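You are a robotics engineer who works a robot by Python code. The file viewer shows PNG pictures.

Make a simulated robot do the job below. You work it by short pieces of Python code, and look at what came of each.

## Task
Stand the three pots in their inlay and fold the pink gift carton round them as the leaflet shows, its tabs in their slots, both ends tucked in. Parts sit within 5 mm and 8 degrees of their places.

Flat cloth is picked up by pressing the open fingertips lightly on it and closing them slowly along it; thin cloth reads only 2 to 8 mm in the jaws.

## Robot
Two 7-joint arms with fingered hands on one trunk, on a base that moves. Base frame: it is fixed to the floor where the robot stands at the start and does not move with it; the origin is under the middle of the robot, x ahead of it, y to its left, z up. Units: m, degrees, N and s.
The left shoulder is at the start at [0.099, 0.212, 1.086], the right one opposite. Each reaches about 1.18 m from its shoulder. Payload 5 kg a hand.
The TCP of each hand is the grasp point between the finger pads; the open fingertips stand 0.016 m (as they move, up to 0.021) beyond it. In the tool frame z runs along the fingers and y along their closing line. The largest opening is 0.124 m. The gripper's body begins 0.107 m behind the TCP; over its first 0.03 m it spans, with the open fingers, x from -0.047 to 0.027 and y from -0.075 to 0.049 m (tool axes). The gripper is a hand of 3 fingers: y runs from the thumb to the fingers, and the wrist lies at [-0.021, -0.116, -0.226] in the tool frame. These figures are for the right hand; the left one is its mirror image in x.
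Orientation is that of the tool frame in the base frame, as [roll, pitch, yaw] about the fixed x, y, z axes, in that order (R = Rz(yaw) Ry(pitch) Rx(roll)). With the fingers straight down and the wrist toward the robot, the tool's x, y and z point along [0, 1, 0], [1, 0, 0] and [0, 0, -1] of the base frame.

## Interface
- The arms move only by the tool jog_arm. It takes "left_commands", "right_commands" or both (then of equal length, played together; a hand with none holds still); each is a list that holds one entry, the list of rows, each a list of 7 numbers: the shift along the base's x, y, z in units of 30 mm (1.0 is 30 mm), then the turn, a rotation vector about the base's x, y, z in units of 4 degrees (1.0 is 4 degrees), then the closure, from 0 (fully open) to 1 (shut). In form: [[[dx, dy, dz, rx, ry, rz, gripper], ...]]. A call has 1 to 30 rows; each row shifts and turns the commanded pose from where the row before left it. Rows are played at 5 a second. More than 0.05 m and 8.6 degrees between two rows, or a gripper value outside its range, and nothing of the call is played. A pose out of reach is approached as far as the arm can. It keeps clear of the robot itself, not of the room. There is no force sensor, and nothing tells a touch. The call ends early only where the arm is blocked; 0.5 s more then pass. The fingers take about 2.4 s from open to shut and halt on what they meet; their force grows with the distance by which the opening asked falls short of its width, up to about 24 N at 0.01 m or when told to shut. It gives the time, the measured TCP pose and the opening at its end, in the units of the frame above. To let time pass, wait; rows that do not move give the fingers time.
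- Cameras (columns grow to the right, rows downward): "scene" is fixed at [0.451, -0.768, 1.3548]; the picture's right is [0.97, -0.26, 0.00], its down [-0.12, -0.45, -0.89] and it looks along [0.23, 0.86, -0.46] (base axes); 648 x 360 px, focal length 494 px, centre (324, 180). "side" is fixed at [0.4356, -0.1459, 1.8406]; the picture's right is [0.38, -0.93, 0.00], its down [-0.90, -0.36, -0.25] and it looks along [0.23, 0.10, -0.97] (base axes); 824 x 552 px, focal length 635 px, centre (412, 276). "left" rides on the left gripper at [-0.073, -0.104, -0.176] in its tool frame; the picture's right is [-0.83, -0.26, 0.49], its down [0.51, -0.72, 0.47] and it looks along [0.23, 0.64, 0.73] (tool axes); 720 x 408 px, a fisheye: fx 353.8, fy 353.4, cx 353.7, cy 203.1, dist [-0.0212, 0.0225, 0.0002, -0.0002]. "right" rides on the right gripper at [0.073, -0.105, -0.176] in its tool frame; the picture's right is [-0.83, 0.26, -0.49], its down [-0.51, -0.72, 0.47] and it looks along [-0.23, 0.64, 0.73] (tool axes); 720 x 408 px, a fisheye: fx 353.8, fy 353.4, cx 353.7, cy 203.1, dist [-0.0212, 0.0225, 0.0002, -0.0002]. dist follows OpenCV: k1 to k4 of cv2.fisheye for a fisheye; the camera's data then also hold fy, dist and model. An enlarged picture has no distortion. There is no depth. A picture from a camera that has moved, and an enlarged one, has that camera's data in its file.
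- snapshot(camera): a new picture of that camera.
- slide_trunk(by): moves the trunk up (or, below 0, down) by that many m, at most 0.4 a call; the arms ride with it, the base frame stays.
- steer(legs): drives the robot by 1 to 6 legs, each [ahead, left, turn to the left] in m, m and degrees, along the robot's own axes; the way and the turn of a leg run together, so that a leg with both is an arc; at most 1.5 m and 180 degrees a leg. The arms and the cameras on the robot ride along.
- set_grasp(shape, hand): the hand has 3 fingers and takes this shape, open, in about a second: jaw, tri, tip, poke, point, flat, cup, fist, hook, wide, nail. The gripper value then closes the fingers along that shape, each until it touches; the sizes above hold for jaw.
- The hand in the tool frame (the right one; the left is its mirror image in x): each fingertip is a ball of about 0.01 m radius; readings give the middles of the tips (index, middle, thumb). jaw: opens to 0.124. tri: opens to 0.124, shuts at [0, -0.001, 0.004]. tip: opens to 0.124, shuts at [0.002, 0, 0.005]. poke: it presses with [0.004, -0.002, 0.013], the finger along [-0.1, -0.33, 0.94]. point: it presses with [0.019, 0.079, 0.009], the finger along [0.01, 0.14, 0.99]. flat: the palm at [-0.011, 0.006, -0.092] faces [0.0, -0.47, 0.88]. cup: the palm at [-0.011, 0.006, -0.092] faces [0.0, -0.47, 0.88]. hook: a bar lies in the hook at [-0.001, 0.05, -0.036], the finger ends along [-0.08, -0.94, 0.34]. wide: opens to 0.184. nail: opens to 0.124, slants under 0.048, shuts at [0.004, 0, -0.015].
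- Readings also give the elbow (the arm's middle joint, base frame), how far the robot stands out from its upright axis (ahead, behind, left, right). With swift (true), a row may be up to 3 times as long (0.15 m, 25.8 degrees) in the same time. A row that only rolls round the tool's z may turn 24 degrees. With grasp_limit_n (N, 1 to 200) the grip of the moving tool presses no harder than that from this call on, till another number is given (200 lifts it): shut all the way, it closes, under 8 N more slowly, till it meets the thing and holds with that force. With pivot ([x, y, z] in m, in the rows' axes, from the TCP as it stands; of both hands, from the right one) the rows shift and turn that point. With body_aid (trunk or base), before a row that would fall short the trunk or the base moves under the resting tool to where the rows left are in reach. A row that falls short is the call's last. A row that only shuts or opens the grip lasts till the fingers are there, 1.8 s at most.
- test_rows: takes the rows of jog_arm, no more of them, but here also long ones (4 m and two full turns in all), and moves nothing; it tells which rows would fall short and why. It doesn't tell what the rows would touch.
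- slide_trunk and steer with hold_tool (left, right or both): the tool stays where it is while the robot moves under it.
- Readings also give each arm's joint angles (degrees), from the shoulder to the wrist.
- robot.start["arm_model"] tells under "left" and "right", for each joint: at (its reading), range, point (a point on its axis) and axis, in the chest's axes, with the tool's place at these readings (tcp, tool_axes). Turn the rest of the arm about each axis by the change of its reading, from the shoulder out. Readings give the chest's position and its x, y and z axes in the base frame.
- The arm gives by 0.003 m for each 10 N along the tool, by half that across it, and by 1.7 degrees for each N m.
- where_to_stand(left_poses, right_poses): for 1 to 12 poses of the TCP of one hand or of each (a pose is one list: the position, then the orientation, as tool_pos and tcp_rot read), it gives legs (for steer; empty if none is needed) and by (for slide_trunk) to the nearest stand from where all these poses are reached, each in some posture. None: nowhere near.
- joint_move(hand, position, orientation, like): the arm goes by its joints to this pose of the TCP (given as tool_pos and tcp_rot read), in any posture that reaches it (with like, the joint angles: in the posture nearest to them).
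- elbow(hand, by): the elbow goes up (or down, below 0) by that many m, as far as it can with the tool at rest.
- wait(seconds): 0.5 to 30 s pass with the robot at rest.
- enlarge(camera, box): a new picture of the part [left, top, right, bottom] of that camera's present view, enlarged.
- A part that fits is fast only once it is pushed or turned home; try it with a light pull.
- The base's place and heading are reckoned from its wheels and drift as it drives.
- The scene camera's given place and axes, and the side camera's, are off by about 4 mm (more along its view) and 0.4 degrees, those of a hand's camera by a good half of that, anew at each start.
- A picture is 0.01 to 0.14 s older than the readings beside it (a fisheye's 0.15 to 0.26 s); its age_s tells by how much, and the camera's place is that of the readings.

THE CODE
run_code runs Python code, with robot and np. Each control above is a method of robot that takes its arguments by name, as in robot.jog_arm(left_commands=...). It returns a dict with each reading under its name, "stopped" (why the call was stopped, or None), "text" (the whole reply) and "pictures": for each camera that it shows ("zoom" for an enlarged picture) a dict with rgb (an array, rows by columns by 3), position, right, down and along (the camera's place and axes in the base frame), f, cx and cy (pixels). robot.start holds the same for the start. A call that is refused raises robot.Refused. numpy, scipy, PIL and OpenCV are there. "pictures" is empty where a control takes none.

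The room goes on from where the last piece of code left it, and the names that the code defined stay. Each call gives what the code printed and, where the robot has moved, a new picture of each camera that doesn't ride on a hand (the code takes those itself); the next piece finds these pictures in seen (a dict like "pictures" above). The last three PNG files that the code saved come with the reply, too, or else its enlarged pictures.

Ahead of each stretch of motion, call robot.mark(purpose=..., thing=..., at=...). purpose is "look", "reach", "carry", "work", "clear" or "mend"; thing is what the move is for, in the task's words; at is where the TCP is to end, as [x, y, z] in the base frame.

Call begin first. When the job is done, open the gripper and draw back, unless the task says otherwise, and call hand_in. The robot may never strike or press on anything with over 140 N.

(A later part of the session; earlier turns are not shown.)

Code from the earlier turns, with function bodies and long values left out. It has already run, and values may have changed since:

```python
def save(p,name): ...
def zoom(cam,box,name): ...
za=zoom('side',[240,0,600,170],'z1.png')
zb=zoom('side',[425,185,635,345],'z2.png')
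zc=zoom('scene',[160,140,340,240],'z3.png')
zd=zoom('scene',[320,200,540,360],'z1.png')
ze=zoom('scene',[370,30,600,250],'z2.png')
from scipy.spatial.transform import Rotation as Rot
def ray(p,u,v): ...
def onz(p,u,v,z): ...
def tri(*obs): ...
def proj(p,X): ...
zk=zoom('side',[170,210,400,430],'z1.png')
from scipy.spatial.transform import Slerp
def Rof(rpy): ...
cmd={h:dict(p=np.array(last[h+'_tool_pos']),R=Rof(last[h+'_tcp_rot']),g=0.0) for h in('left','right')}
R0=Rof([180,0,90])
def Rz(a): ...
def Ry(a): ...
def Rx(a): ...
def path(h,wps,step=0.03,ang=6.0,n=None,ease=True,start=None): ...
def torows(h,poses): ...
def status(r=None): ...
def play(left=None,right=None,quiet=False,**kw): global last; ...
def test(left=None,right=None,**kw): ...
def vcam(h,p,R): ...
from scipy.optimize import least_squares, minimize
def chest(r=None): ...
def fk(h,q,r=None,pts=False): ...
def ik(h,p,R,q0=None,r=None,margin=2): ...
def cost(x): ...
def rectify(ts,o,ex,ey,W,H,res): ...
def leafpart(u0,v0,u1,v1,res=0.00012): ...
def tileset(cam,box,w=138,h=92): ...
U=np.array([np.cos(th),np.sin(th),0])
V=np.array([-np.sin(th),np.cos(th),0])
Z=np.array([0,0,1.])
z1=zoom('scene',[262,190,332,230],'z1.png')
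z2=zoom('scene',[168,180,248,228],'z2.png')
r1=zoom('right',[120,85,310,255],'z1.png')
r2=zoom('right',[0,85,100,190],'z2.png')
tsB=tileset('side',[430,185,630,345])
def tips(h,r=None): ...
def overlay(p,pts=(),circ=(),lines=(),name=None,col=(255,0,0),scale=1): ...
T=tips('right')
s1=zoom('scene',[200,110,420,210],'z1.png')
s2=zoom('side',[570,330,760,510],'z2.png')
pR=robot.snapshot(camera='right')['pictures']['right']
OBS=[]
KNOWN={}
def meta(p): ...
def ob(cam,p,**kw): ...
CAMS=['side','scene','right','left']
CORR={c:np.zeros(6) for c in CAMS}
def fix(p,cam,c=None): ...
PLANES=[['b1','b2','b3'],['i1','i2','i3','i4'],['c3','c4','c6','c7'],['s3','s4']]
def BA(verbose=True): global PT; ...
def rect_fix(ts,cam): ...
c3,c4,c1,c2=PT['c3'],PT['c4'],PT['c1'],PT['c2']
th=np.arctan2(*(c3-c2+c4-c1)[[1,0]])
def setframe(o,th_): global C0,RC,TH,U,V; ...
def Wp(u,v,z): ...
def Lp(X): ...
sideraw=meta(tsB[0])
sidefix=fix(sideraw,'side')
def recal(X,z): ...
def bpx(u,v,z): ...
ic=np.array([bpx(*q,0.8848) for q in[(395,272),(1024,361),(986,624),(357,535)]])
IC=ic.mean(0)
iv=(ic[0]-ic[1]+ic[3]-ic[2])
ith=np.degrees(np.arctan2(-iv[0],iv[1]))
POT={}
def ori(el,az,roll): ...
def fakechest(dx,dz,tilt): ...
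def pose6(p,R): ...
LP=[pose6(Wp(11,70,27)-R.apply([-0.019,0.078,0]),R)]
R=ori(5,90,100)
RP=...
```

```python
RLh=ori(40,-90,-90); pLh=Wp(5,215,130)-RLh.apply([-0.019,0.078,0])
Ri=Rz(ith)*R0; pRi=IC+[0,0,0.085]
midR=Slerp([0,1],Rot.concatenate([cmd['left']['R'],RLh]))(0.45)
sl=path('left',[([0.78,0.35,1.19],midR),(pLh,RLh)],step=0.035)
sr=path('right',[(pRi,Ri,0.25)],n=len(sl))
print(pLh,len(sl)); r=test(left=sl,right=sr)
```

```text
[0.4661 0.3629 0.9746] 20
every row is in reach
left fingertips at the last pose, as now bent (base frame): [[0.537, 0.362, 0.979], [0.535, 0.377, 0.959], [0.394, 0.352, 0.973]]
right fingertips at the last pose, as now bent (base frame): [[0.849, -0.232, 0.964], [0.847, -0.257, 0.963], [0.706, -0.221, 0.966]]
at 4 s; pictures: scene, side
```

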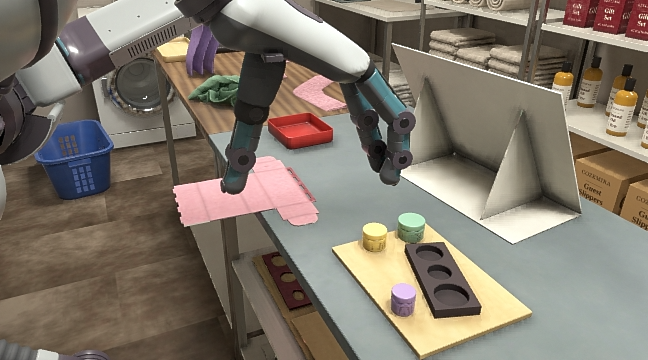

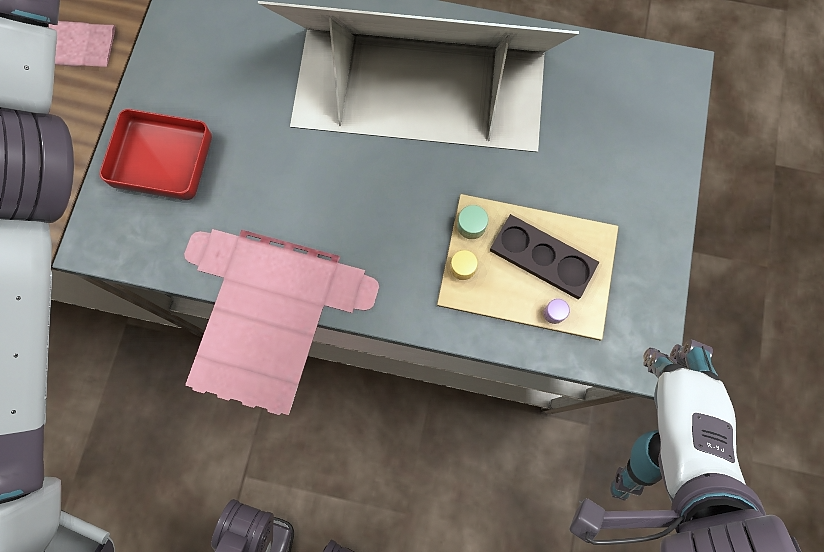

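```python
robot.mark(purpose='reach',thing='inlay',at=[float(x) for x in pRi])
play(left=sl,right=sr)
r=robot.slide_trunk(by=0.2,hold_tool='both'); last=r; print(r['text']); status()
pr=robot.snapshot(camera='right')['pictures']['right']; pl2=robot.snapshot(camera='left')['pictures']['left']
save(pr,'right.png'); save(pl2,'left.png')
```

```text
left [0.4635, 0.3627, 0.975] [179.8, 50.1, 96.5] gap 0.1236 err mm [-2.6 -0.2  0.4] deg [-0.1 -0.1  0. ] q [101.9, 121.1, -72.0, 138.4, 136.4, -27.0, 15.4]
right [0.777, -0.2293, 0.9678] [179.9, 0.1, 82.1] gap 0.0944 err mm [-1.   0.6 -2. ] deg [-0.1 -0.1  0. ] q [-5.7, 136.0, 40.8, 112.7, 78.5, -53.5, 76.1]
t 8.5 stopped None
t: 12.1
left_tool_pos: [0.4651, 0.3612, 0.9759]
left_tcp_rot: [179.9, 49.9, 96.7]
left_finger_gap: 0.1236
left_shape: jaw
left_fingertips: [[-0.0094, 0.0708, 0.0039], [0.0157, 0.072, 0.0045], [0.0003, -0.0721, 0.0023]]
left_joint angles: [96.3, 106.4, -103.6, 130.1, 133.9, -11.8, -2.9]
left_elbow: [-0.0391, 0.6792, 1.303]
right_tool_pos: [0.777, -0.2302, 0.9654]
right_tcp_rot: [179.9, 0.1, 82.1]
right_finger_gap: 0.0944
right_shape: jaw
right_fingertips: [[0.008, 0.0563, 0.0056], [-0.0145, 0.0557, 0.0052], [0.0002, -0.0581, 0.0038]]
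right_joint angles: [-36.6, 141.6, 35.9, 106.9, 57.2, -43.3, 93.8]
right_elbow: [0.4119, -0.4934, 1.4501]
trunk travel left (down, up): [-0.475, 0.088]
robot x, y, heading: [-0.0016, -0.0012, 0.1]
stands out: [0.868, 0.26, 0.76, 0.588]
chest position: [0.0431, 0.0, 1.2892]
chest axes: [[0.9192, 0.0, -0.3938], [0.0, 1.0, 0.0], [0.3938, 0.0, 0.9192]]
left [0.4651, 0.3612, 0.9759] [179.9, 49.9, 96.7] gap 0.1236 err mm [-1.  -1.7  1.3] deg [ 0.1 -0.1  0.1] q [96.3, 106.4, -103.6, 130.1, 133.9, -11.8, -2.9]
right [0.777, -0.2302, 0.9654] [179.9, 0.1, 82.1] gap 0.0944 err mm [-1.  -0.3 -4.4] deg [-0.1 -0.1  0. ] q [-36.6, 141.6, 35.9, 106.9, 57.2, -43.3, 93.8]
t 12.1 stopped None
at 12 s; pictures: scene, side, right.png, left.png
```

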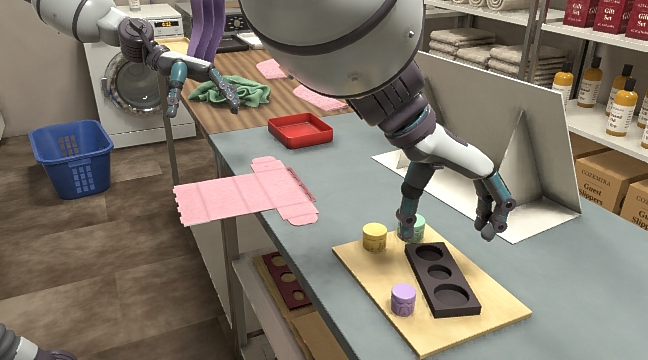

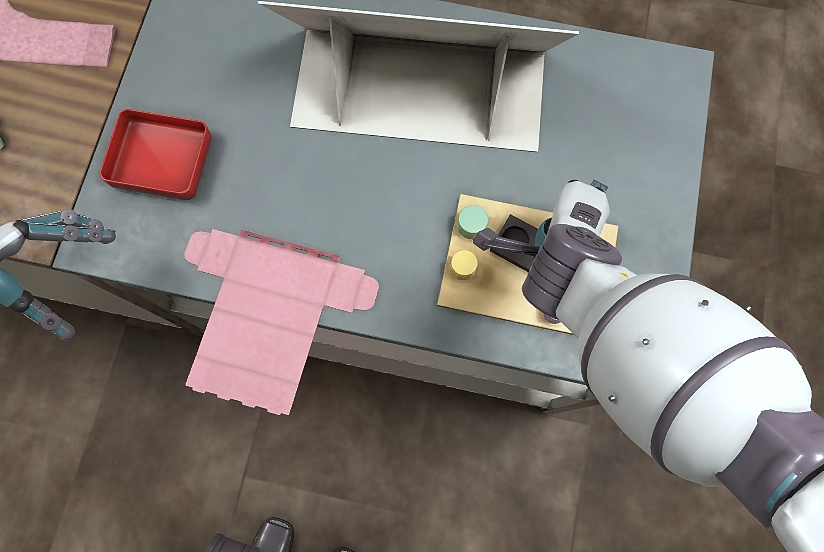

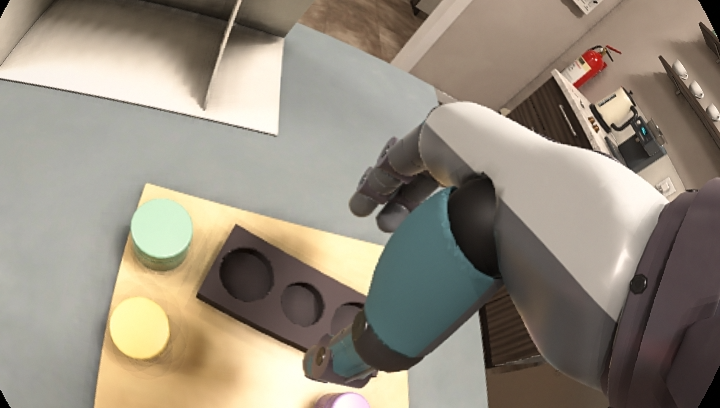

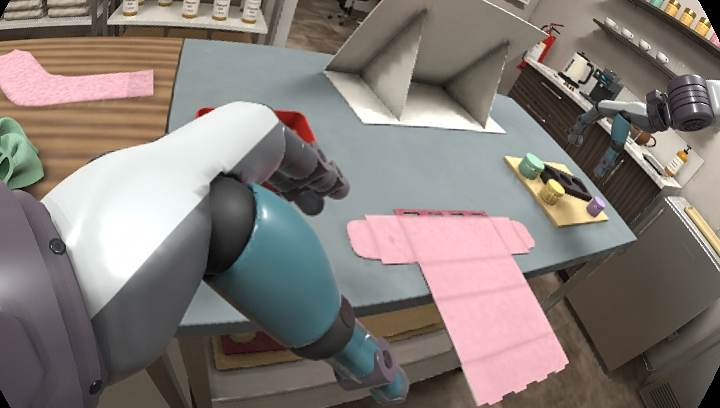

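```python
def circle(c,r,n=24): t=np.linspace(0,2*np.pi,n+1); return np.array(c)+r*np.stack([np.cos(t),np.sin(t),0*t],1)
HOLE=dict(yellow=(52.2,22.6),purple=(1.9,19.1),green=(-50.2,25.6)); PR=dict(yellow=0.02025,purple=0.0168,green=0.02345)
def inlay_lines(c,a):
    R=Rz(a); L=[c+R.apply(np.array([[-1,1,0],[1,1,0],[1,-1,0],[-1,-1,0],[-1,1,0]])*[0.03315,0.0792,0])]
    return L+[circle(c+R.apply([0,v/1000,0]),r/1000) for v,r in HOLE.values()]
def flat_lines():
    zt=1.25; L=[[(0,84),(86.3,84),(86.3,-84),(0,-84),(0,84)],[(0,83.4),(-173.8,83.4),(-173.8,-83.4),(0,-83.4)],[(-49.5,83.4),(-49.5,-83.4)],[(-127,83.4),(-127,-83.4)]]
    for s in(1,-1): L+=[[(2.7,84*s),(2.7,130*s),(74.9,130*s),(74.9,84*s)],[(10,130*s),(11.7,147*s),(16,155.5*s),(23,159.6*s),(54.6,159.6*s),(61.6,155.5*s),(65.9,147*s),(67.7,130*s)]]
    for v in(60.6,20.2,-20.2,-60.6): L+=[[(74.9,v-12),(80.6,v-12),(80.6,v+12),(74.9,v+12),(74.9,v-12)]]
    return [[Wp(u,v,zt) for u,v in l] for l in L]
a1=zoom('right',[100,170,400,408],'z1.png'); overlay(fix(a1,'right'),lines=inlay_lines(IC,ith)+[circle(POT[n],PR[n]) for n in POT],pts=[PT['b1'],PT['b3'],PT['s3']],circ=[(t,0.01) for t in tips('right')],name='z1.png',scale=1.5)
a2=zoom('left',[340,195,580,408],'z2.png'); overlay(fix(a2,'left'),lines=flat_lines(),name='z2.png',scale=1.5,col=(0,0,255),circ=[(t,0.01) for t in tips('left')])
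a3=zoom('scene',[380,170,540,260],'z3.png'); overlay(fix(a3,'scene'),circ=[(t,0.01) for t in tips('right')],name='z3.png',scale=1.5)
for h in('left','right'): print(fk(h,last[h+'_joint angles'])[0],last[h+'_tool_pos'],cmd[h]['p'])
```

```text
[0.465  0.3613 0.9739] [0.4651, 0.3612, 0.9759] [0.4661 0.3629 0.9746]
[ 0.7787 -0.2306  0.9653] [0.777, -0.2302, 0.9654] [ 0.778  -0.2299  0.9698]
at 12 s; pictures: z1.png, z2.png, z3.png
```

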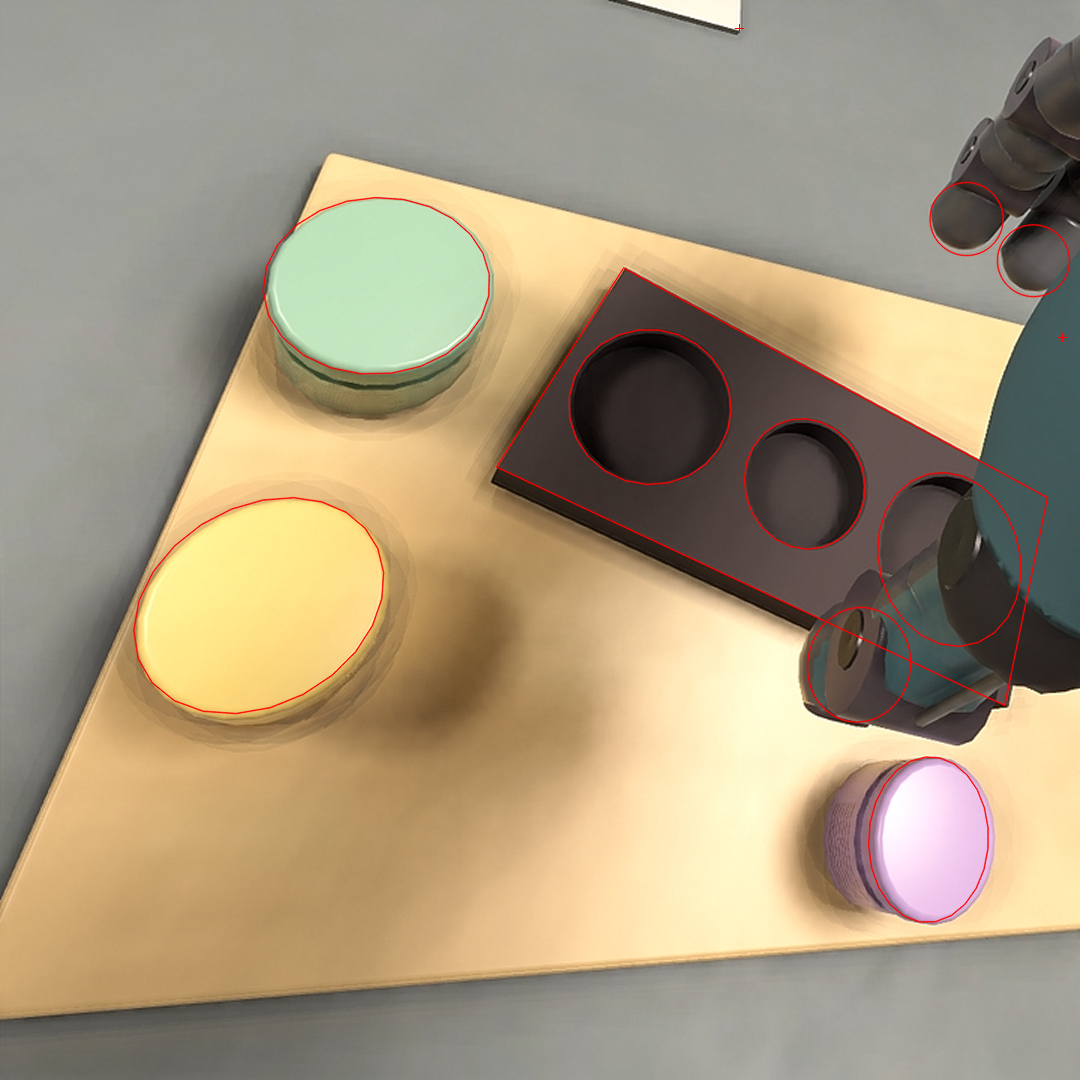

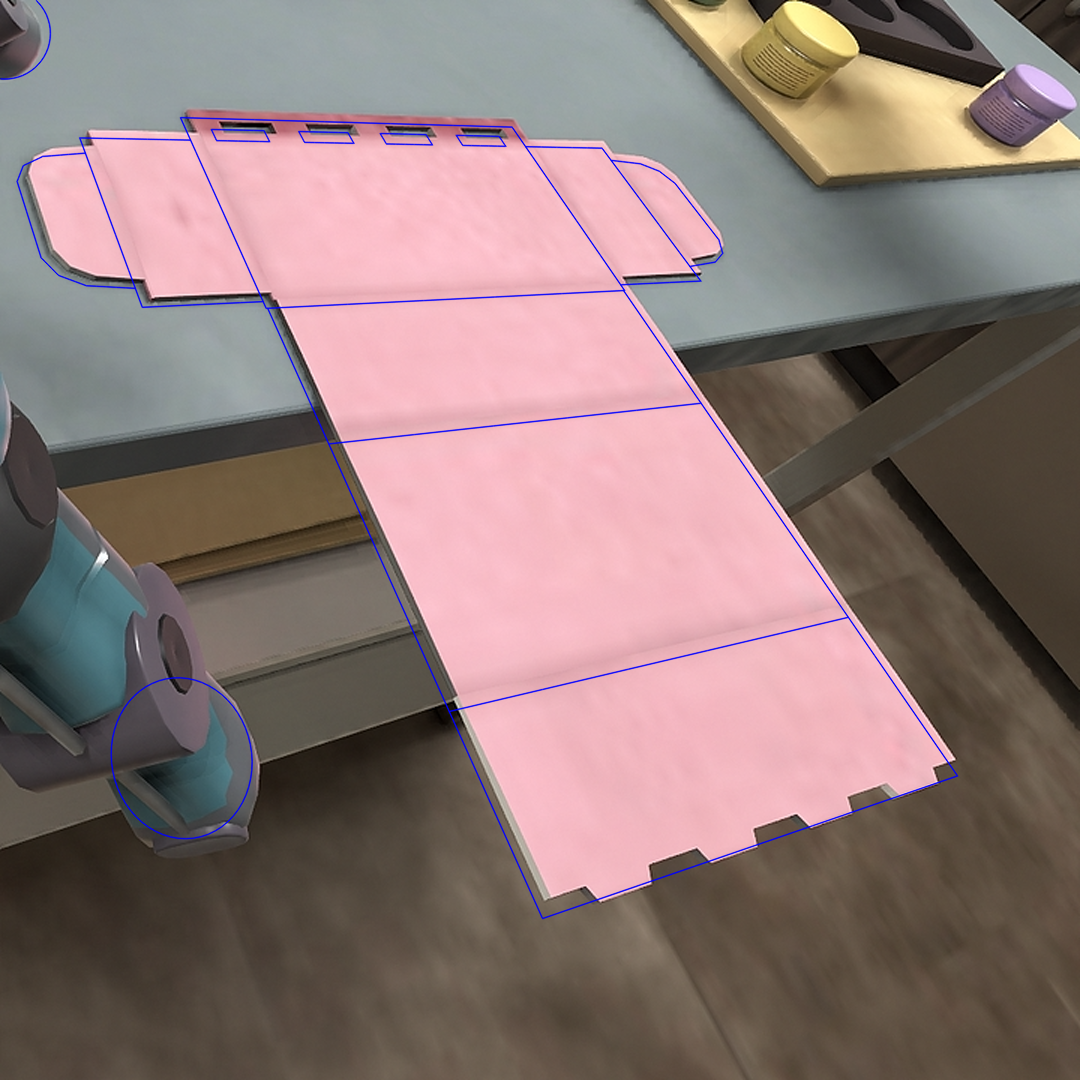

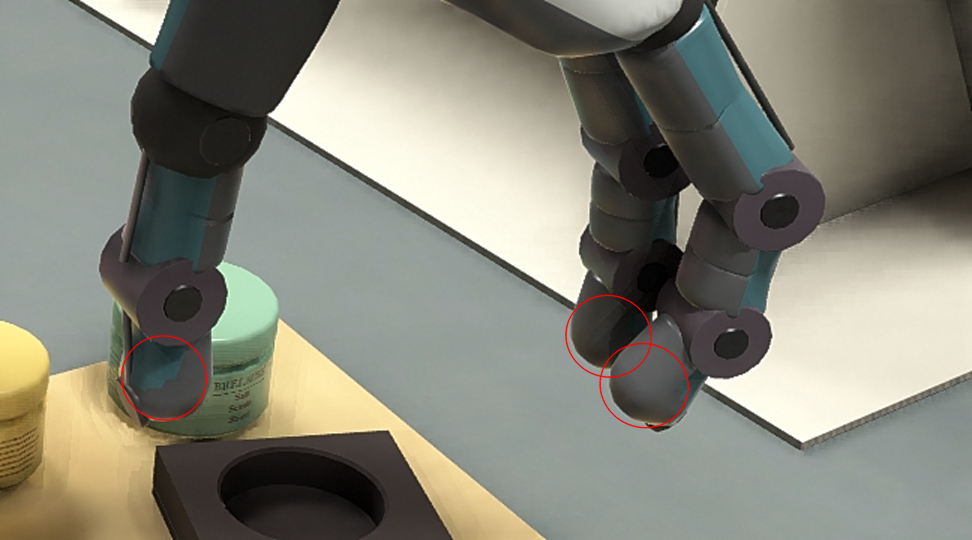

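```python
def sc(k,**kw): return {n:((v[0]+0.5)/k-0.5,(v[1]+0.5)/k-0.5)+tuple(v[2:]) for n,v in kw.items()}
ob('left',a2,**sc(1.5,c4=(189,109),c3=(514,120),c1=(548,899),c2=(955,759),c6=(607,141),c7=(699,272),b1=(822,176),l3=(190,764,5)))
KNOWN['l3']=(tips('left')[2],0.001)
ob('right',a1,**sc(1.5,i1=(499,467),i2=(625,269),s3=(740,28)))
OBS[:]=[o for o in OBS if not(o[0]=='side' and o[4]=='i1')]; ob('side',zb,i1=(273,222))
BA()
c3,c4,c1,c2=PT['c3'],PT['c4'],PT['c1'],PT['c2']
th=np.arctan2(*(c3-c2+c4-c1)[[1,0]]); setframe((c3+c4)/2-0.0862*np.array([np.cos(th),np.sin(th),0])-[0,0,0.00125],th); print(C0,np.degrees(TH))
sidefix=fix(sideraw,'side'); zi=PT['i1'][2]
ic=np.array([bpx(*q,zi) for q in[(395,272),(1024,361),(986,624),(357,535)]]); IC=ic.mean(0); print(IC,np.mean([PT['i%d'%k] for k in(1,2,3,4)],0))
def sync(*hs):
    for h in hs or('left','right'): cmd[h]['p']=np.array(last[h+'_tool_pos'])
sync()
```

```text
side [-0.5 -0.3  1.4] [ 0.08 -0.03 -0.08]
scene [-0.1  0.7  2.1] [ 0.34  0.19 -0.14]
right [ 0.3 -0.2 -0.2] [-0.09 -0.02  0.17]
left [-1.1 -0.1 -0.5] [-0.13  0.24  0.03]
{'b1': [0.6441, -0.1028, 0.8692], 'b2': [0.6894, -0.3576, 0.8692], 'b3': [0.8749, -0.3253, 0.8692], 'c1': [0.3847, 0.2064, 0.8625], 'c2': [0.4036, 0.0418, 0.8627], 'c3': [0.6607, 0.0707, 0.863], 'c4': [0.6413, 0.236, 0.863], 'c6': [0.6543, 0.0241, 0.863], 'c7': [0.5833, 0.0161, 0.8629], 'i1': [0.7558, -0.1474, 0.8859], 'i2': [0.8219, -0.1568, 0.8859], 'i3': [0.7995, -0.3131, 0.886], 'i4': [0.7341, -0.3027, 0.8859], 'l3': [0.3927, 0.3509, 0.9741], 's1': [0.8779, 0.2534, 1.1253], 's2': [0.9919, -0.1512, 1.1268], 's3': [0.9535, -0.1624, 0.8646], 's4': [0.837, 0.2417, 0.8646], 't1': [0.6185, -0.3535, 1.1448], 't2': [0.6203, -0.378, 1.1437], 't3': [0.4757, -0.363, 1.1456]}
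rms 0.6453413915445855 [('left', 'b1', np.float64(3.1)), ('side', 'i1', np.float64(2.3)), ('right', 'i4', np.float64(2.3)), ('left', 'c6', np.float64(2.0)), ('right', 'b1', np.float64(1.6))]
[0.5654 0.1436 0.8618] 6.506523982381282
[ 0.7781 -0.2304  0.8859] [ 0.7778 -0.23    0.8859]
at 12 s; pictures: none, as the robot has not moved
```

```python
pg=np.array([IC[0],IC[1],0.888])+Ri.apply([0.0015,0,0])
robot.mark(purpose='reach',thing='inlay',at=[float(x) for x in pg])
play(right=path('right',[(pg,Ri,0.3)],step=0.022))
print(tips('right'))
play(right=[(cmd['right']['p'],Ri,0.62)],grasp_limit_n=8)
print(tips('right'),last['right_fingertips'])
a3=zoom('scene',[380,225,520,325],'z3.png'); overlay(fix(a3,'scene'),circ=[(t,0.01) for t in tips('right')],lines=inlay_lines(IC,ith),name='z3.png',scale=1.5)
```

```text
left [0.465, 0.3612, 0.9764] [179.9, 49.9, 96.7] gap 0.1236 err mm [-0.1  0.   0.5] deg [ 0.1 -0.1  0.1] q [96.3, 106.4, -103.7, 130.0, 133.9, -11.8, -2.9]
right [0.7799, -0.2291, 0.89] [179.9, 0.1, 82.1] gap 0.0889 err mm [ 1.6 -0.2  2. ] deg [-0.1 -0.1  0. ] q [-47.7, 140.3, 41.1, 103.9, 48.3, -45.1, 96.9]
t 13.7 stopped None
[[ 0.8337 -0.2285  0.8859]
 [ 0.831  -0.2509  0.8848]
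 [ 0.7259 -0.2209  0.8855]]
left [0.4651, 0.3614, 0.9742] [179.9, 49.9, 96.7] gap 0.1236 err mm [ 0.   0.2 -1.7] deg [ 0.1 -0.1  0.1] q [96.4, 106.4, -103.7, 130.0, 133.9, -11.8, -2.9]
right [0.78, -0.2293, 0.8903] [179.9, 0.1, 82.1] gap 0.0601 err mm [ 1.7 -0.4  2.3] deg [-0.1 -0.1  0. ] q [-47.6, 140.2, 41.1, 103.9, 48.3, -45.1, 96.9]
t 15.2 stopped None
[[ 0.8192 -0.2258  0.8845]
 [ 0.816  -0.2511  0.8853]
 [ 0.7365 -0.2236  0.8864]] [[0.0089, 0.0383, 0.0059], [-0.0166, 0.0386, 0.0051], [-0.0003, -0.0439, 0.0038]]
at 15 s; pictures: scene, side, z3.png
```

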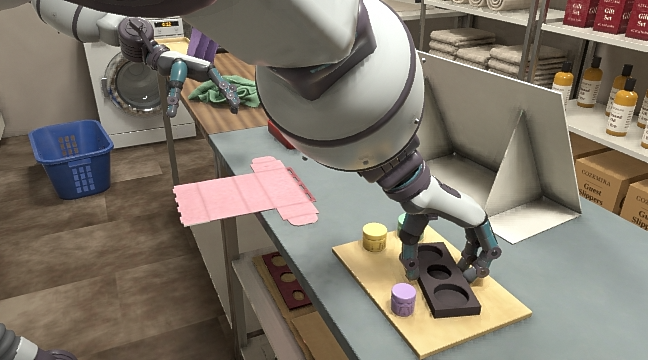

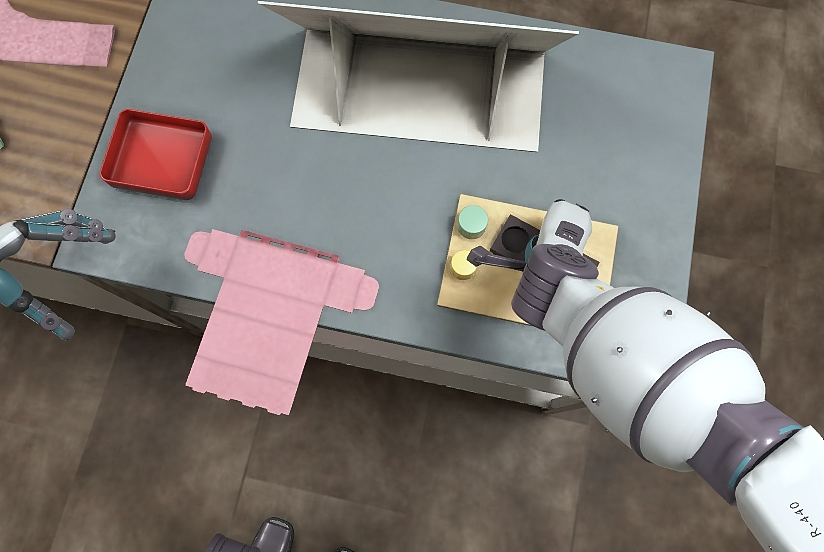

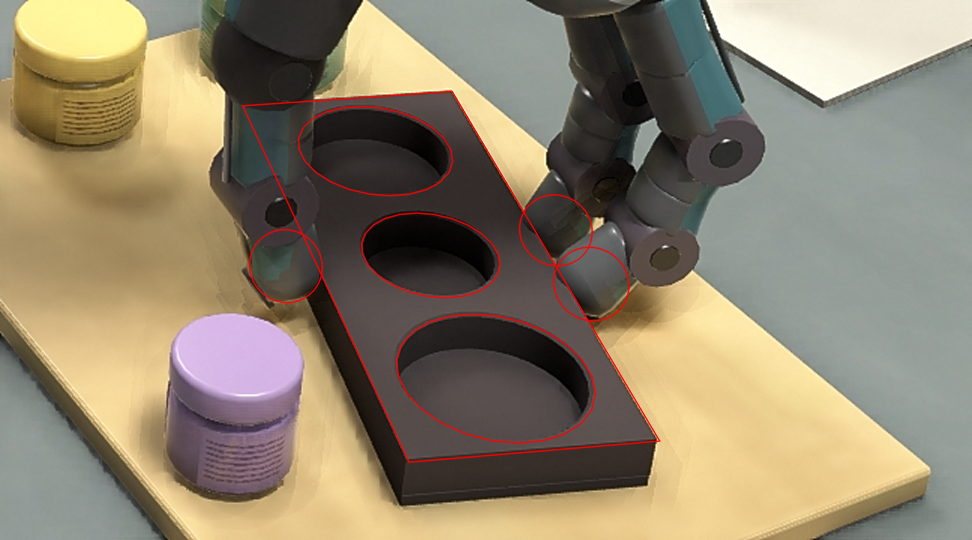

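```python
p0=cmd['right']['p'].copy(); Rp=RC*R0
off=Ri.inv().apply(IC-np.array([0.7795,-0.2293,0.890])); print(off)
tgt=Wp(38.75,0,1.25+16.3)-Rp.apply(off)
bias=p0-np.array([0.7795,-0.2293,0.890])
hov=tgt+bias+[0,0,0.018]
Rm=Slerp([0,1],Rot.concatenate([Ri,Rp]))
s=path('right',[(p0+[0,0,0.03],Ri),(p0+[-0.015,0.03,0.062],Rm(0.1)),(hov+[0.03,-0.06,0.035],Rm(0.9)),(hov,Rp)],step=0.028)
test(right=s)
robot.mark(purpose='carry',thing='inlay',at=[float(x) for x in tgt])
play(right=s)
def snap(c,name=None):
    p=robot.snapshot(camera=c)['pictures'][c]
    if name: save(p,name)
    return p
pr=snap('right','right.png'); pl2=snap('left','left.png')
```

```text
[-0.0013 -0.0013  0.0041]
right hand would fall short: row 12, 13, 14, 15, 16, 17, 18, 19 (row 12: joint 1, 2 at its end (1 is at the shoulder); short by 0.011 m and 0.0 degrees; another posture of the arm reaches the last pose; with body_aid the robot looks for a place from which the rows are in reach)
right fingertips at the last pose, as now bent (base frame): [[0.641, 0.163, 0.896], [0.644, 0.139, 0.896], [0.56, 0.145, 0.897]]
left [0.4652, 0.3612, 0.9745] [179.9, 49.9, 96.7] gap 0.1236 err mm [ 0.1  0.  -1.4] deg [ 0.1 -0.1  0.1] q [97.0, 106.3, -104.4, 130.0, 133.2, -11.9, -2.3]
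right [0.6764, -0.0003, 0.9454] [-179.9, 0.0, 91.6] gap 0.0596 err mm [  72.7 -150.1   46. ] deg [-0.   0.1 -4.9] q [-66.0, 146.8, 74.4, 116.3, 45.9, -74.3, 92.2]
t 18.1 stopped None
at 18 s; pictures: scene, side, right.png, left.png
```

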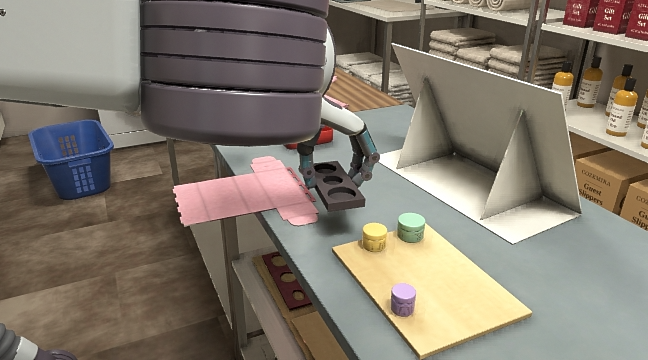

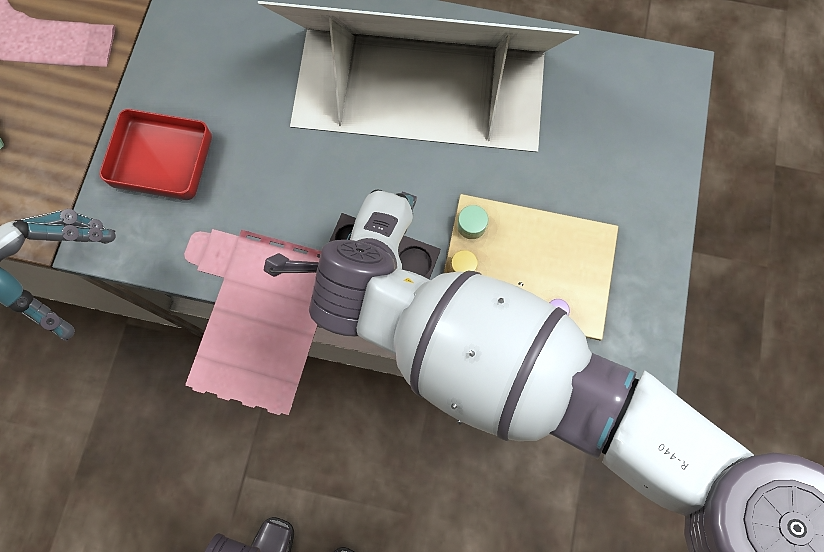

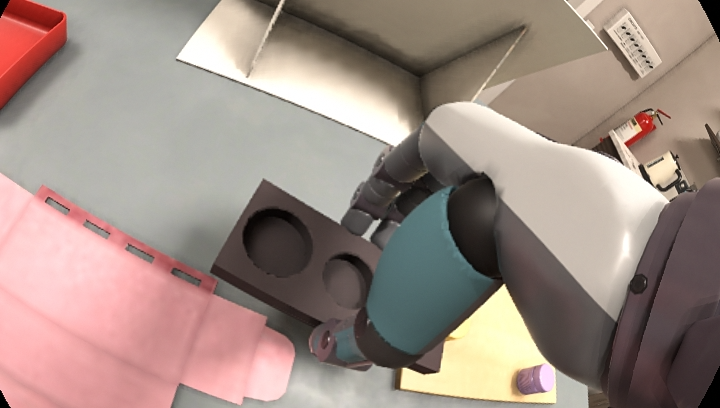

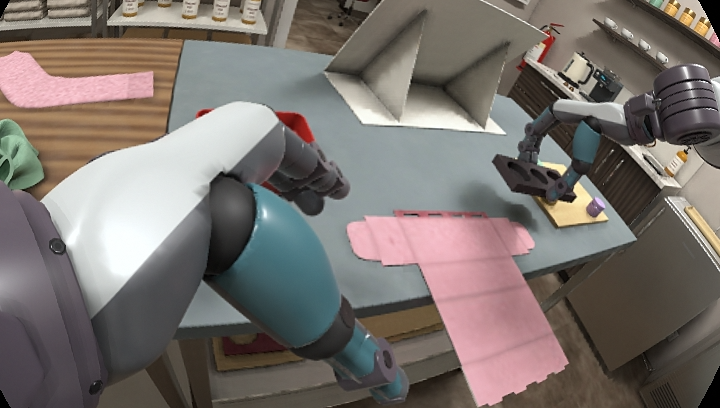

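```python
print(last['text'])
def syncall(*hs):
    for h in hs or('left','right'): cmd[h]['p']=np.array(last[h+'_tool_pos']); cmd[h]['R']=Rof(last[h+'_tcp_rot'])
syncall('right')
def swivel(h,p,R,q0,zs):
    out=[];q=np.array(q0,float)
    for z in zs:
        def f(x):
            P,O,J=fk(h,x,pts=True); return np.r_[(P-p)*1000,np.degrees((O*R.inv()).as_rotvec())*3,(J[3][2]-z)*300]
        s=least_squares(f,q); q=s.x; print(round(z,2),q.round(),fk(h,q,pts=True)[2][3],round(s.cost,2))
swivel('right',cmd['right']['p'],cmd['right']['R'],last['right_joint angles'],np.arange(last['right_elbow'][2],0.85,-0.05))
```

```text
t: 18.1
left_tool_pos: [0.4652, 0.3612, 0.9745]
left_tcp_rot: [179.9, 49.9, 96.7]
left_finger_gap: 0.1236
left_shape: jaw
left_fingertips: [[-0.0094, 0.0708, 0.0039], [0.0157, 0.072, 0.0045], [0.0003, -0.0721, 0.0023]]
left_joint angles: [97.0, 106.3, -104.4, 130.0, 133.2, -11.9, -2.3]
left_elbow: [-0.0412, 0.6806, 1.3014]
right_tool_pos: [0.6764, -0.0003, 0.9454]
right_tcp_rot: [-179.9, 0.0, 91.6]
right_finger_gap: 0.0596
right_shape: jaw
right_fingertips: [[0.0089, 0.0383, 0.0059], [-0.0153, 0.0373, 0.0045], [-0.0003, -0.0439, 0.0038]]
right_joint angles: [-66.0, 146.8, 74.4, 116.3, 45.9, -74.3, 92.2]
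right_elbow: [0.4742, -0.4457, 1.282]
right hand out of reach, approached as far as the arm can: row 12 (row 12: joint 1, 2 at its end (1 is at the shoulder); short by 0.014 m and 0.0 degrees)
right joints allow a turn about the tool's z of: [0.0, -100.0]
trunk travel left (down, up): [-0.475, 0.088]
robot x, y, heading: [-0.0016, -0.0012, 0.1]
stands out: [0.759, 0.26, 0.76, 0.528]
chest position: [0.0403, -0.0008, 1.2918]
chest axes: [[0.9204, -0.0001, -0.3911], [0.0001, 1.0, 0.0001], [0.3911, -0.0001, 0.9204]]
1.28 [-66. 147.  74. 116.  46. -74.  92.] [ 0.4781 -0.4456  1.282 ] 0.0
1.23 [-74. 146.  83. 116.  43. -79.  87.] [ 0.47   -0.4541  1.232 ] 0.0
1.18 [-81. 145.  92. 116.  40. -83.  82.] [ 0.4595 -0.4559  1.182 ] 0.0
1.13 [-89. 146. 101. 116.  37. -88.  76.] [ 0.4464 -0.4509  1.132 ] 0.0
1.08 [-97. 148. 110. 116.  33. -92.  70.] [ 0.4306 -0.4386  1.082 ] 0.0
1.03 [-105.  151.  119.  116.   28.  -96.   64.] [ 0.4117 -0.4179  1.032 ] 0.0
0.98 [-112.  155.  128.  116.   22. -100.   56.] [ 0.3887 -0.3863  0.982 ] 0.0
0.93 [-120.  162.  138.  116.   15. -103.   46.] [ 0.3596 -0.3384  0.932 ] 0.0
0.88 [-128.  173.  149.  116.    3. -105.   31.] [ 0.3173 -0.2552  0.882 ] 0.0
at 18 s; pictures: none, as the robot has not moved
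```

```python
def fakebase(dx,dy,turn):
    c,C=chest(); R=Rz(turn).as_matrix(); return {'chest position':(R@c+[dx,dy,0]).tolist(),'chest axes':(R@C).T.tolist()}
for b in[(0,0.24,0),(0,0.28,0),(0,0.18,6.5),(0,0.22,6.5),(0,0.12,14)]:
    rr=fakebase(*b); print(b)
    for nm,p,R in[('inlay',tgt,Rp),('yel hi',Wp(39,52,90),Rp),('yel',Wp(39,52,38),Rp),('pick g',POT['green'],R0),('pick p',POT['purple'],R0)]:
        q,e,a=ik('right',p,R,[-45,135,50,110,50,-55,92],r=rr,margin=0.5); print('  ',nm,q.round(),round(e,1),round(a,1))
    q,e,a=ik('left',cmd['left']['p'],cmd['left']['R'],last['left_joint angles'],r=rr); print('   Lhover',q.round(),round(e,1),round(a,1))
    R=ori(35,-90,-100); q,e,a=ik('left',Wp(11,70,27)-R.apply([-0.019,0.078,0]),R,last['left_joint angles'],r=rr); print('   Lhold',q.round(),round(e,1),round(a,1))
    R=ori(5,90,100)
    for u,z in[(-150,-12),(70,62)]:
        q,e,a=ik('right',Wp(u,-55,z)-R.apply([0.019,0.078,0]),R,[20,50,0,120,70,-60,40],r=rr); print('   push',q.round(),round(e,1),round(a,1))
sd=fix(seen['side'],'side'); print(onz(sd,280,520,0.2),onz(sd,345,548,0.2),onz(sd,280,520,0.5),onz(sd,54,268,0.86),onz(sd,655,397,0.86),onz(sd,0,258,0.86))
```

```text
(0, 0.24, 0)
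   inlay [-55. 140.  51. 127.  34. -61. 103.] 0.0 0.0
   yel hi [-49. 145.  54. 129.  44. -64. 104.] 0.0 0.0
   yel [-55. 146.  53. 127.  38. -64. 106.] 0.0 0.0
   pick g [-47. 127.  42. 100.  55. -35.  71.] 0.0 0.0
   pick p [-41. 106.  39. 102.  64. -32.  44.] 0.0 0.0
   Lhover [ 130.   76. -145.  142.  162.   23.  -23.] 12.7 5.8
   Lhold [ 115.   37. -141.  137.  162.   60.    6.] 0.0 0.0
   push [-15.  19.  16. 123. 104. -63.   9.] 0.0 0.0
   push [ 15.  28.   3. 113.  96. -56.  30.] 0.0 0.0
(0, 0.28, 0)
   inlay [-54. 135.  49. 128.  33. -58. 100.] 0.0 0.0
   yel hi [-48. 140.  52. 131.  43. -62. 101.] 0.0 0.0
   yel [-54. 141.  51. 128.  36. -62. 103.] 0.0 0.0
   pick g [-46. 125.  41.  98.  58. -32.  65.] 0.0 0.0
   pick p [-43. 103.  42.  98.  70. -31.  34.] 0.0 0.0
   Lhover [ 126.   69. -141.  142.  162.   28.  -19.] 16.5 7.1
   Lhold [ 119.   26. -145.  136.  162.   65.   15.] 1.1 1.5
   push [-14.  19.  21. 120. 107. -67.   8.] 0.0 0.0
   push [ 15.  28.   7. 111. 100. -60.  27.] 0.0 0.0
(0, 0.18, 6.5)
   inlay [-56. 140.  51. 128.  35. -66. 109.] 0.0 0.0
   yel hi [-49. 146.  55. 130.  45. -69. 109.] 0.0 0.0
   yel [-55. 146.  54. 127.  39. -69. 111.] 0.0 0.0
   pick g [-46. 122.  42. 105.  50. -41.  78.] 0.0 0.0
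   pick p [-43.  96.  44. 110.  55. -40.  51.] 0.0 0.0
   Lhover [ 131.   76. -145.  141.  162.   21.  -26.] 3.2 3.2
   Lhold [ 34.  46. -46. 135.  20. -49.  97.] 0.0 0.0
   push [-20.  15.  15. 127. 101. -56.   8.] 0.0 0.0
   push [ 10.  27.   4. 118.  92. -49.  33.] 0.0 0.0
(0, 0.22, 6.5)
   inlay [-55. 135.  49. 130.  33. -64. 106.] 0.0 0.0
   yel hi [-48. 140.  53. 132.  44. -67. 107.] 0.0 0.0
   yel [-54. 141.  52. 130.  37. -67. 109.] 0.0 0.0
   pick g [-45. 119.  41. 104.  52. -38.  73.] 0.0 0.0
   pick p [-44.  94.  46. 106.  60. -39.  42.] 0.0 0.0
   Lhover [ 131.   68. -145.  142.  162.   27.  -21.] 4.1 2.3
   Lhold [ 35.  40. -49. 135.  16. -53.  98.] 0.0 0.0
   push [-19.  14.  21. 125. 104. -61.   7.] 0.0 0.0
   push [  9.  27.   9. 117.  96. -53.  30.] 0.0 0.0
(0, 0.12, 14)
   inlay [-56. 140.  51. 129.  36. -70. 114.] 0.0 0.0
   yel hi [-49. 145.  54. 130.  47. -72. 114.] 0.0 0.0
   yel [-55. 146.  53. 127.  41. -73. 116.] 0.0 0.0
   pick g [-45. 116.  42. 111.  46. -47.  83.] 0.0 0.0
   pick p [-48.  87.  51. 116.  49. -47.  56.] 0.0 0.0
   Lhover [ 73.  78. -75. 135.  52. -20.  80.] 0.0 0.0
   Lhold [ 112.   46. -133.  132.  162.   36.   -8.] 0.0 0.0
   push [-24.  10.  14. 130.  99. -49.   6.] 0.0 0.0
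   push [  4.  26.   6. 122.  87. -43.  37.] 0.0 0.0
[0.1479 0.083  0.2   ] [ 0.1497 -0.0882  0.2   ] [0.2007 0.0413 0.5   ] [0.4704 0.4875 0.86  ] [ 0.6379 -0.4613  0.86  ] [0.4522 0.5763 0.86  ]
at 18 s; pictures: none, as the robot has not moved
```

```python
_play=play
def play(left=None,right=None,check=True,**kw):
    if check:
        seq={h:list(s) for h,s in(('left',left),('right',right)) if s}
        N=max(len(s) for s in seq.values())
        for h in seq:
            seq[h]+= [seq[h][-1]]*(N-len(seq[h]))
            if N>30: seq[h]=[seq[h][int(round(i))] for i in np.linspace(0,N-1,30)]
        t=robot.test_rows(**{h+'_commands':[torows(h,s)] for h,s in seq.items()})['text']
        if 'every row is in reach' not in t or 'fall short' in t: print(t); raise RuntimeError('not played')
    r=_play(left=left,right=right,**kw)
    if 'out of reach' in r['text']: print(r['text']); raise RuntimeError('fell short')
    return r
robot.mark(purpose='carry',thing='inlay',at=[float(x) for x in tgt])
r=robot.steer(legs=[[0,0.22,6.5]],hold_tool='right'); last=r; print(r['text']); status(); syncall()
pr=snap('right','right.png'); pl2=snap('left','left.png')
```

```text
t: 22.8
left_tool_pos: [0.4057, 0.6269, 0.9755]
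left_tcp_rot: [-179.9, 50.1, 103.4]
left_finger_gap: 0.1236
left_shape: jaw
left_fingertips: [[-0.0094, 0.0708, 0.0039], [0.0157, 0.072, 0.0045], [0.0003, -0.0721, 0.0023]]
left_joint angles: [97.2, 106.2, -104.8, 129.9, 133.3, -11.8, -2.6]
left_elbow: [-0.1319, 0.8855, 1.3052]
right_tool_pos: [0.6764, -0.0025, 0.9446]
right_tcp_rot: [180.0, 0.0, 91.5]
right_finger_gap: 0.0596
right_shape: jaw
right_fingertips: [[0.0089, 0.0383, 0.0059], [-0.0153, 0.0373, 0.0045], [-0.0003, -0.0439, 0.0038]]
right_joint angles: [-62.1, 112.8, 68.5, 122.8, 45.0, -60.8, 76.1]
right_elbow: [0.3351, -0.3898, 1.2922]
trunk travel left (down, up): [-0.475, 0.088]
robot x, y, heading: [-0.0127, 0.2128, 7.0]
stands out: [0.741, 0.26, 0.761, 0.726]
chest position: [0.0282, 0.2188, 1.2939]
chest axes: [[0.9148, 0.1076, -0.3892], [-0.1171, 0.9931, -0.0006], [0.3865, 0.0461, 0.9211]]
left [0.4057, 0.6269, 0.9755] [-179.9, 50.1, 103.4] gap 0.1236 err mm [-59.4 265.7  -0.4] deg [-0.1  0.   6.7] q [97.2, 106.2, -104.8, 129.9, 133.3, -11.8, -2.6]
right [0.6764, -0.0025, 0.9446] [180.0, 0.0, 91.5] gap 0.0596 err mm [ 0.  -2.2 -0.8] deg [ 0.  -0.1 -0.1] q [-62.1, 112.8, 68.5, 122.8, 45.0, -60.8, 76.1]
t 22.8 stopped None
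at 23 s; pictures: scene, side, right.png, left.png
```

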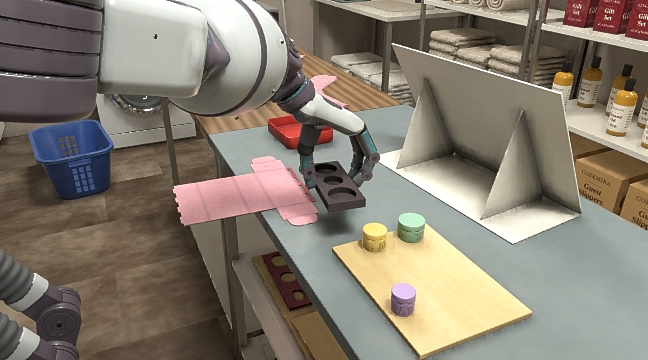

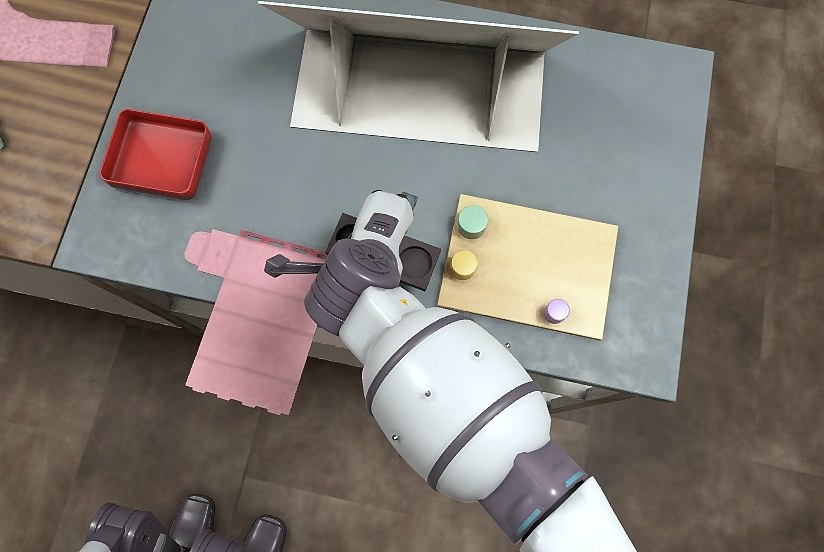

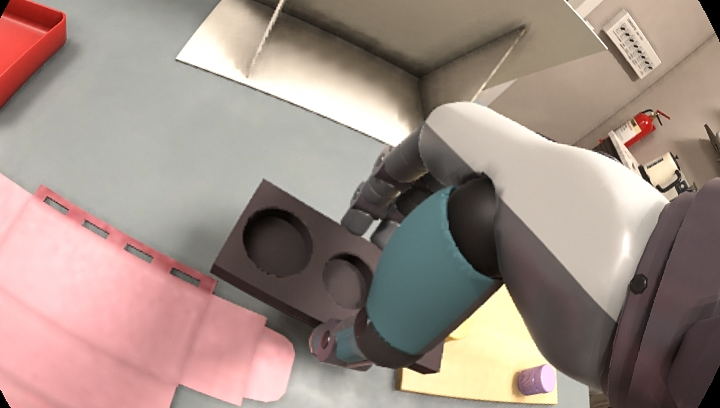

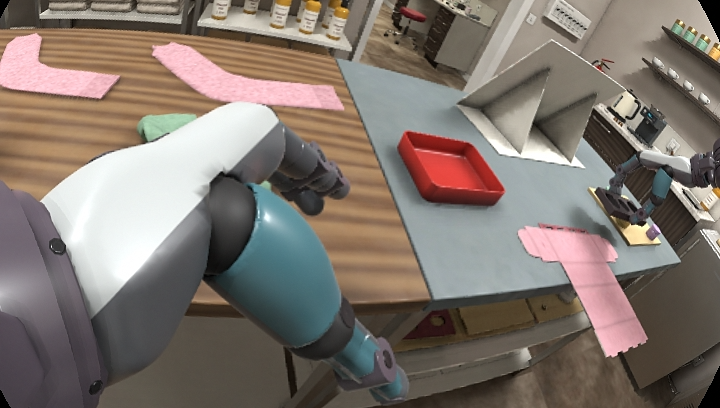

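```python
Rn=cmd['right']['R']; pn=cmd['right']['p']; ICn=pn+Rn.apply(off); an=Rn.as_euler('xyz',degrees=True)[2]-90
a1=zoom('right',[20,170,330,408],'z1.png'); overlay(fix(a1,'right'),lines=flat_lines()+inlay_lines(ICn,an),name='z1.png',scale=1.6,col=(0,0,255))
a3=zoom('scene',[280,140,390,230],'z3.png'); overlay(fix(a3,'scene'),circ=[(t,0.01) for t in tips('right')],lines=inlay_lines(ICn,an)+flat_lines(),name='z3.png',scale=2)
a2=zoom('side',[300,190,460,320],'z2.png'); overlay(fix(a2,'side'),lines=inlay_lines(ICn,an)+flat_lines(),name='z2.png',scale=1.5)
```

```text
at 23 s; pictures: z1.png, z3.png, z2.png
```

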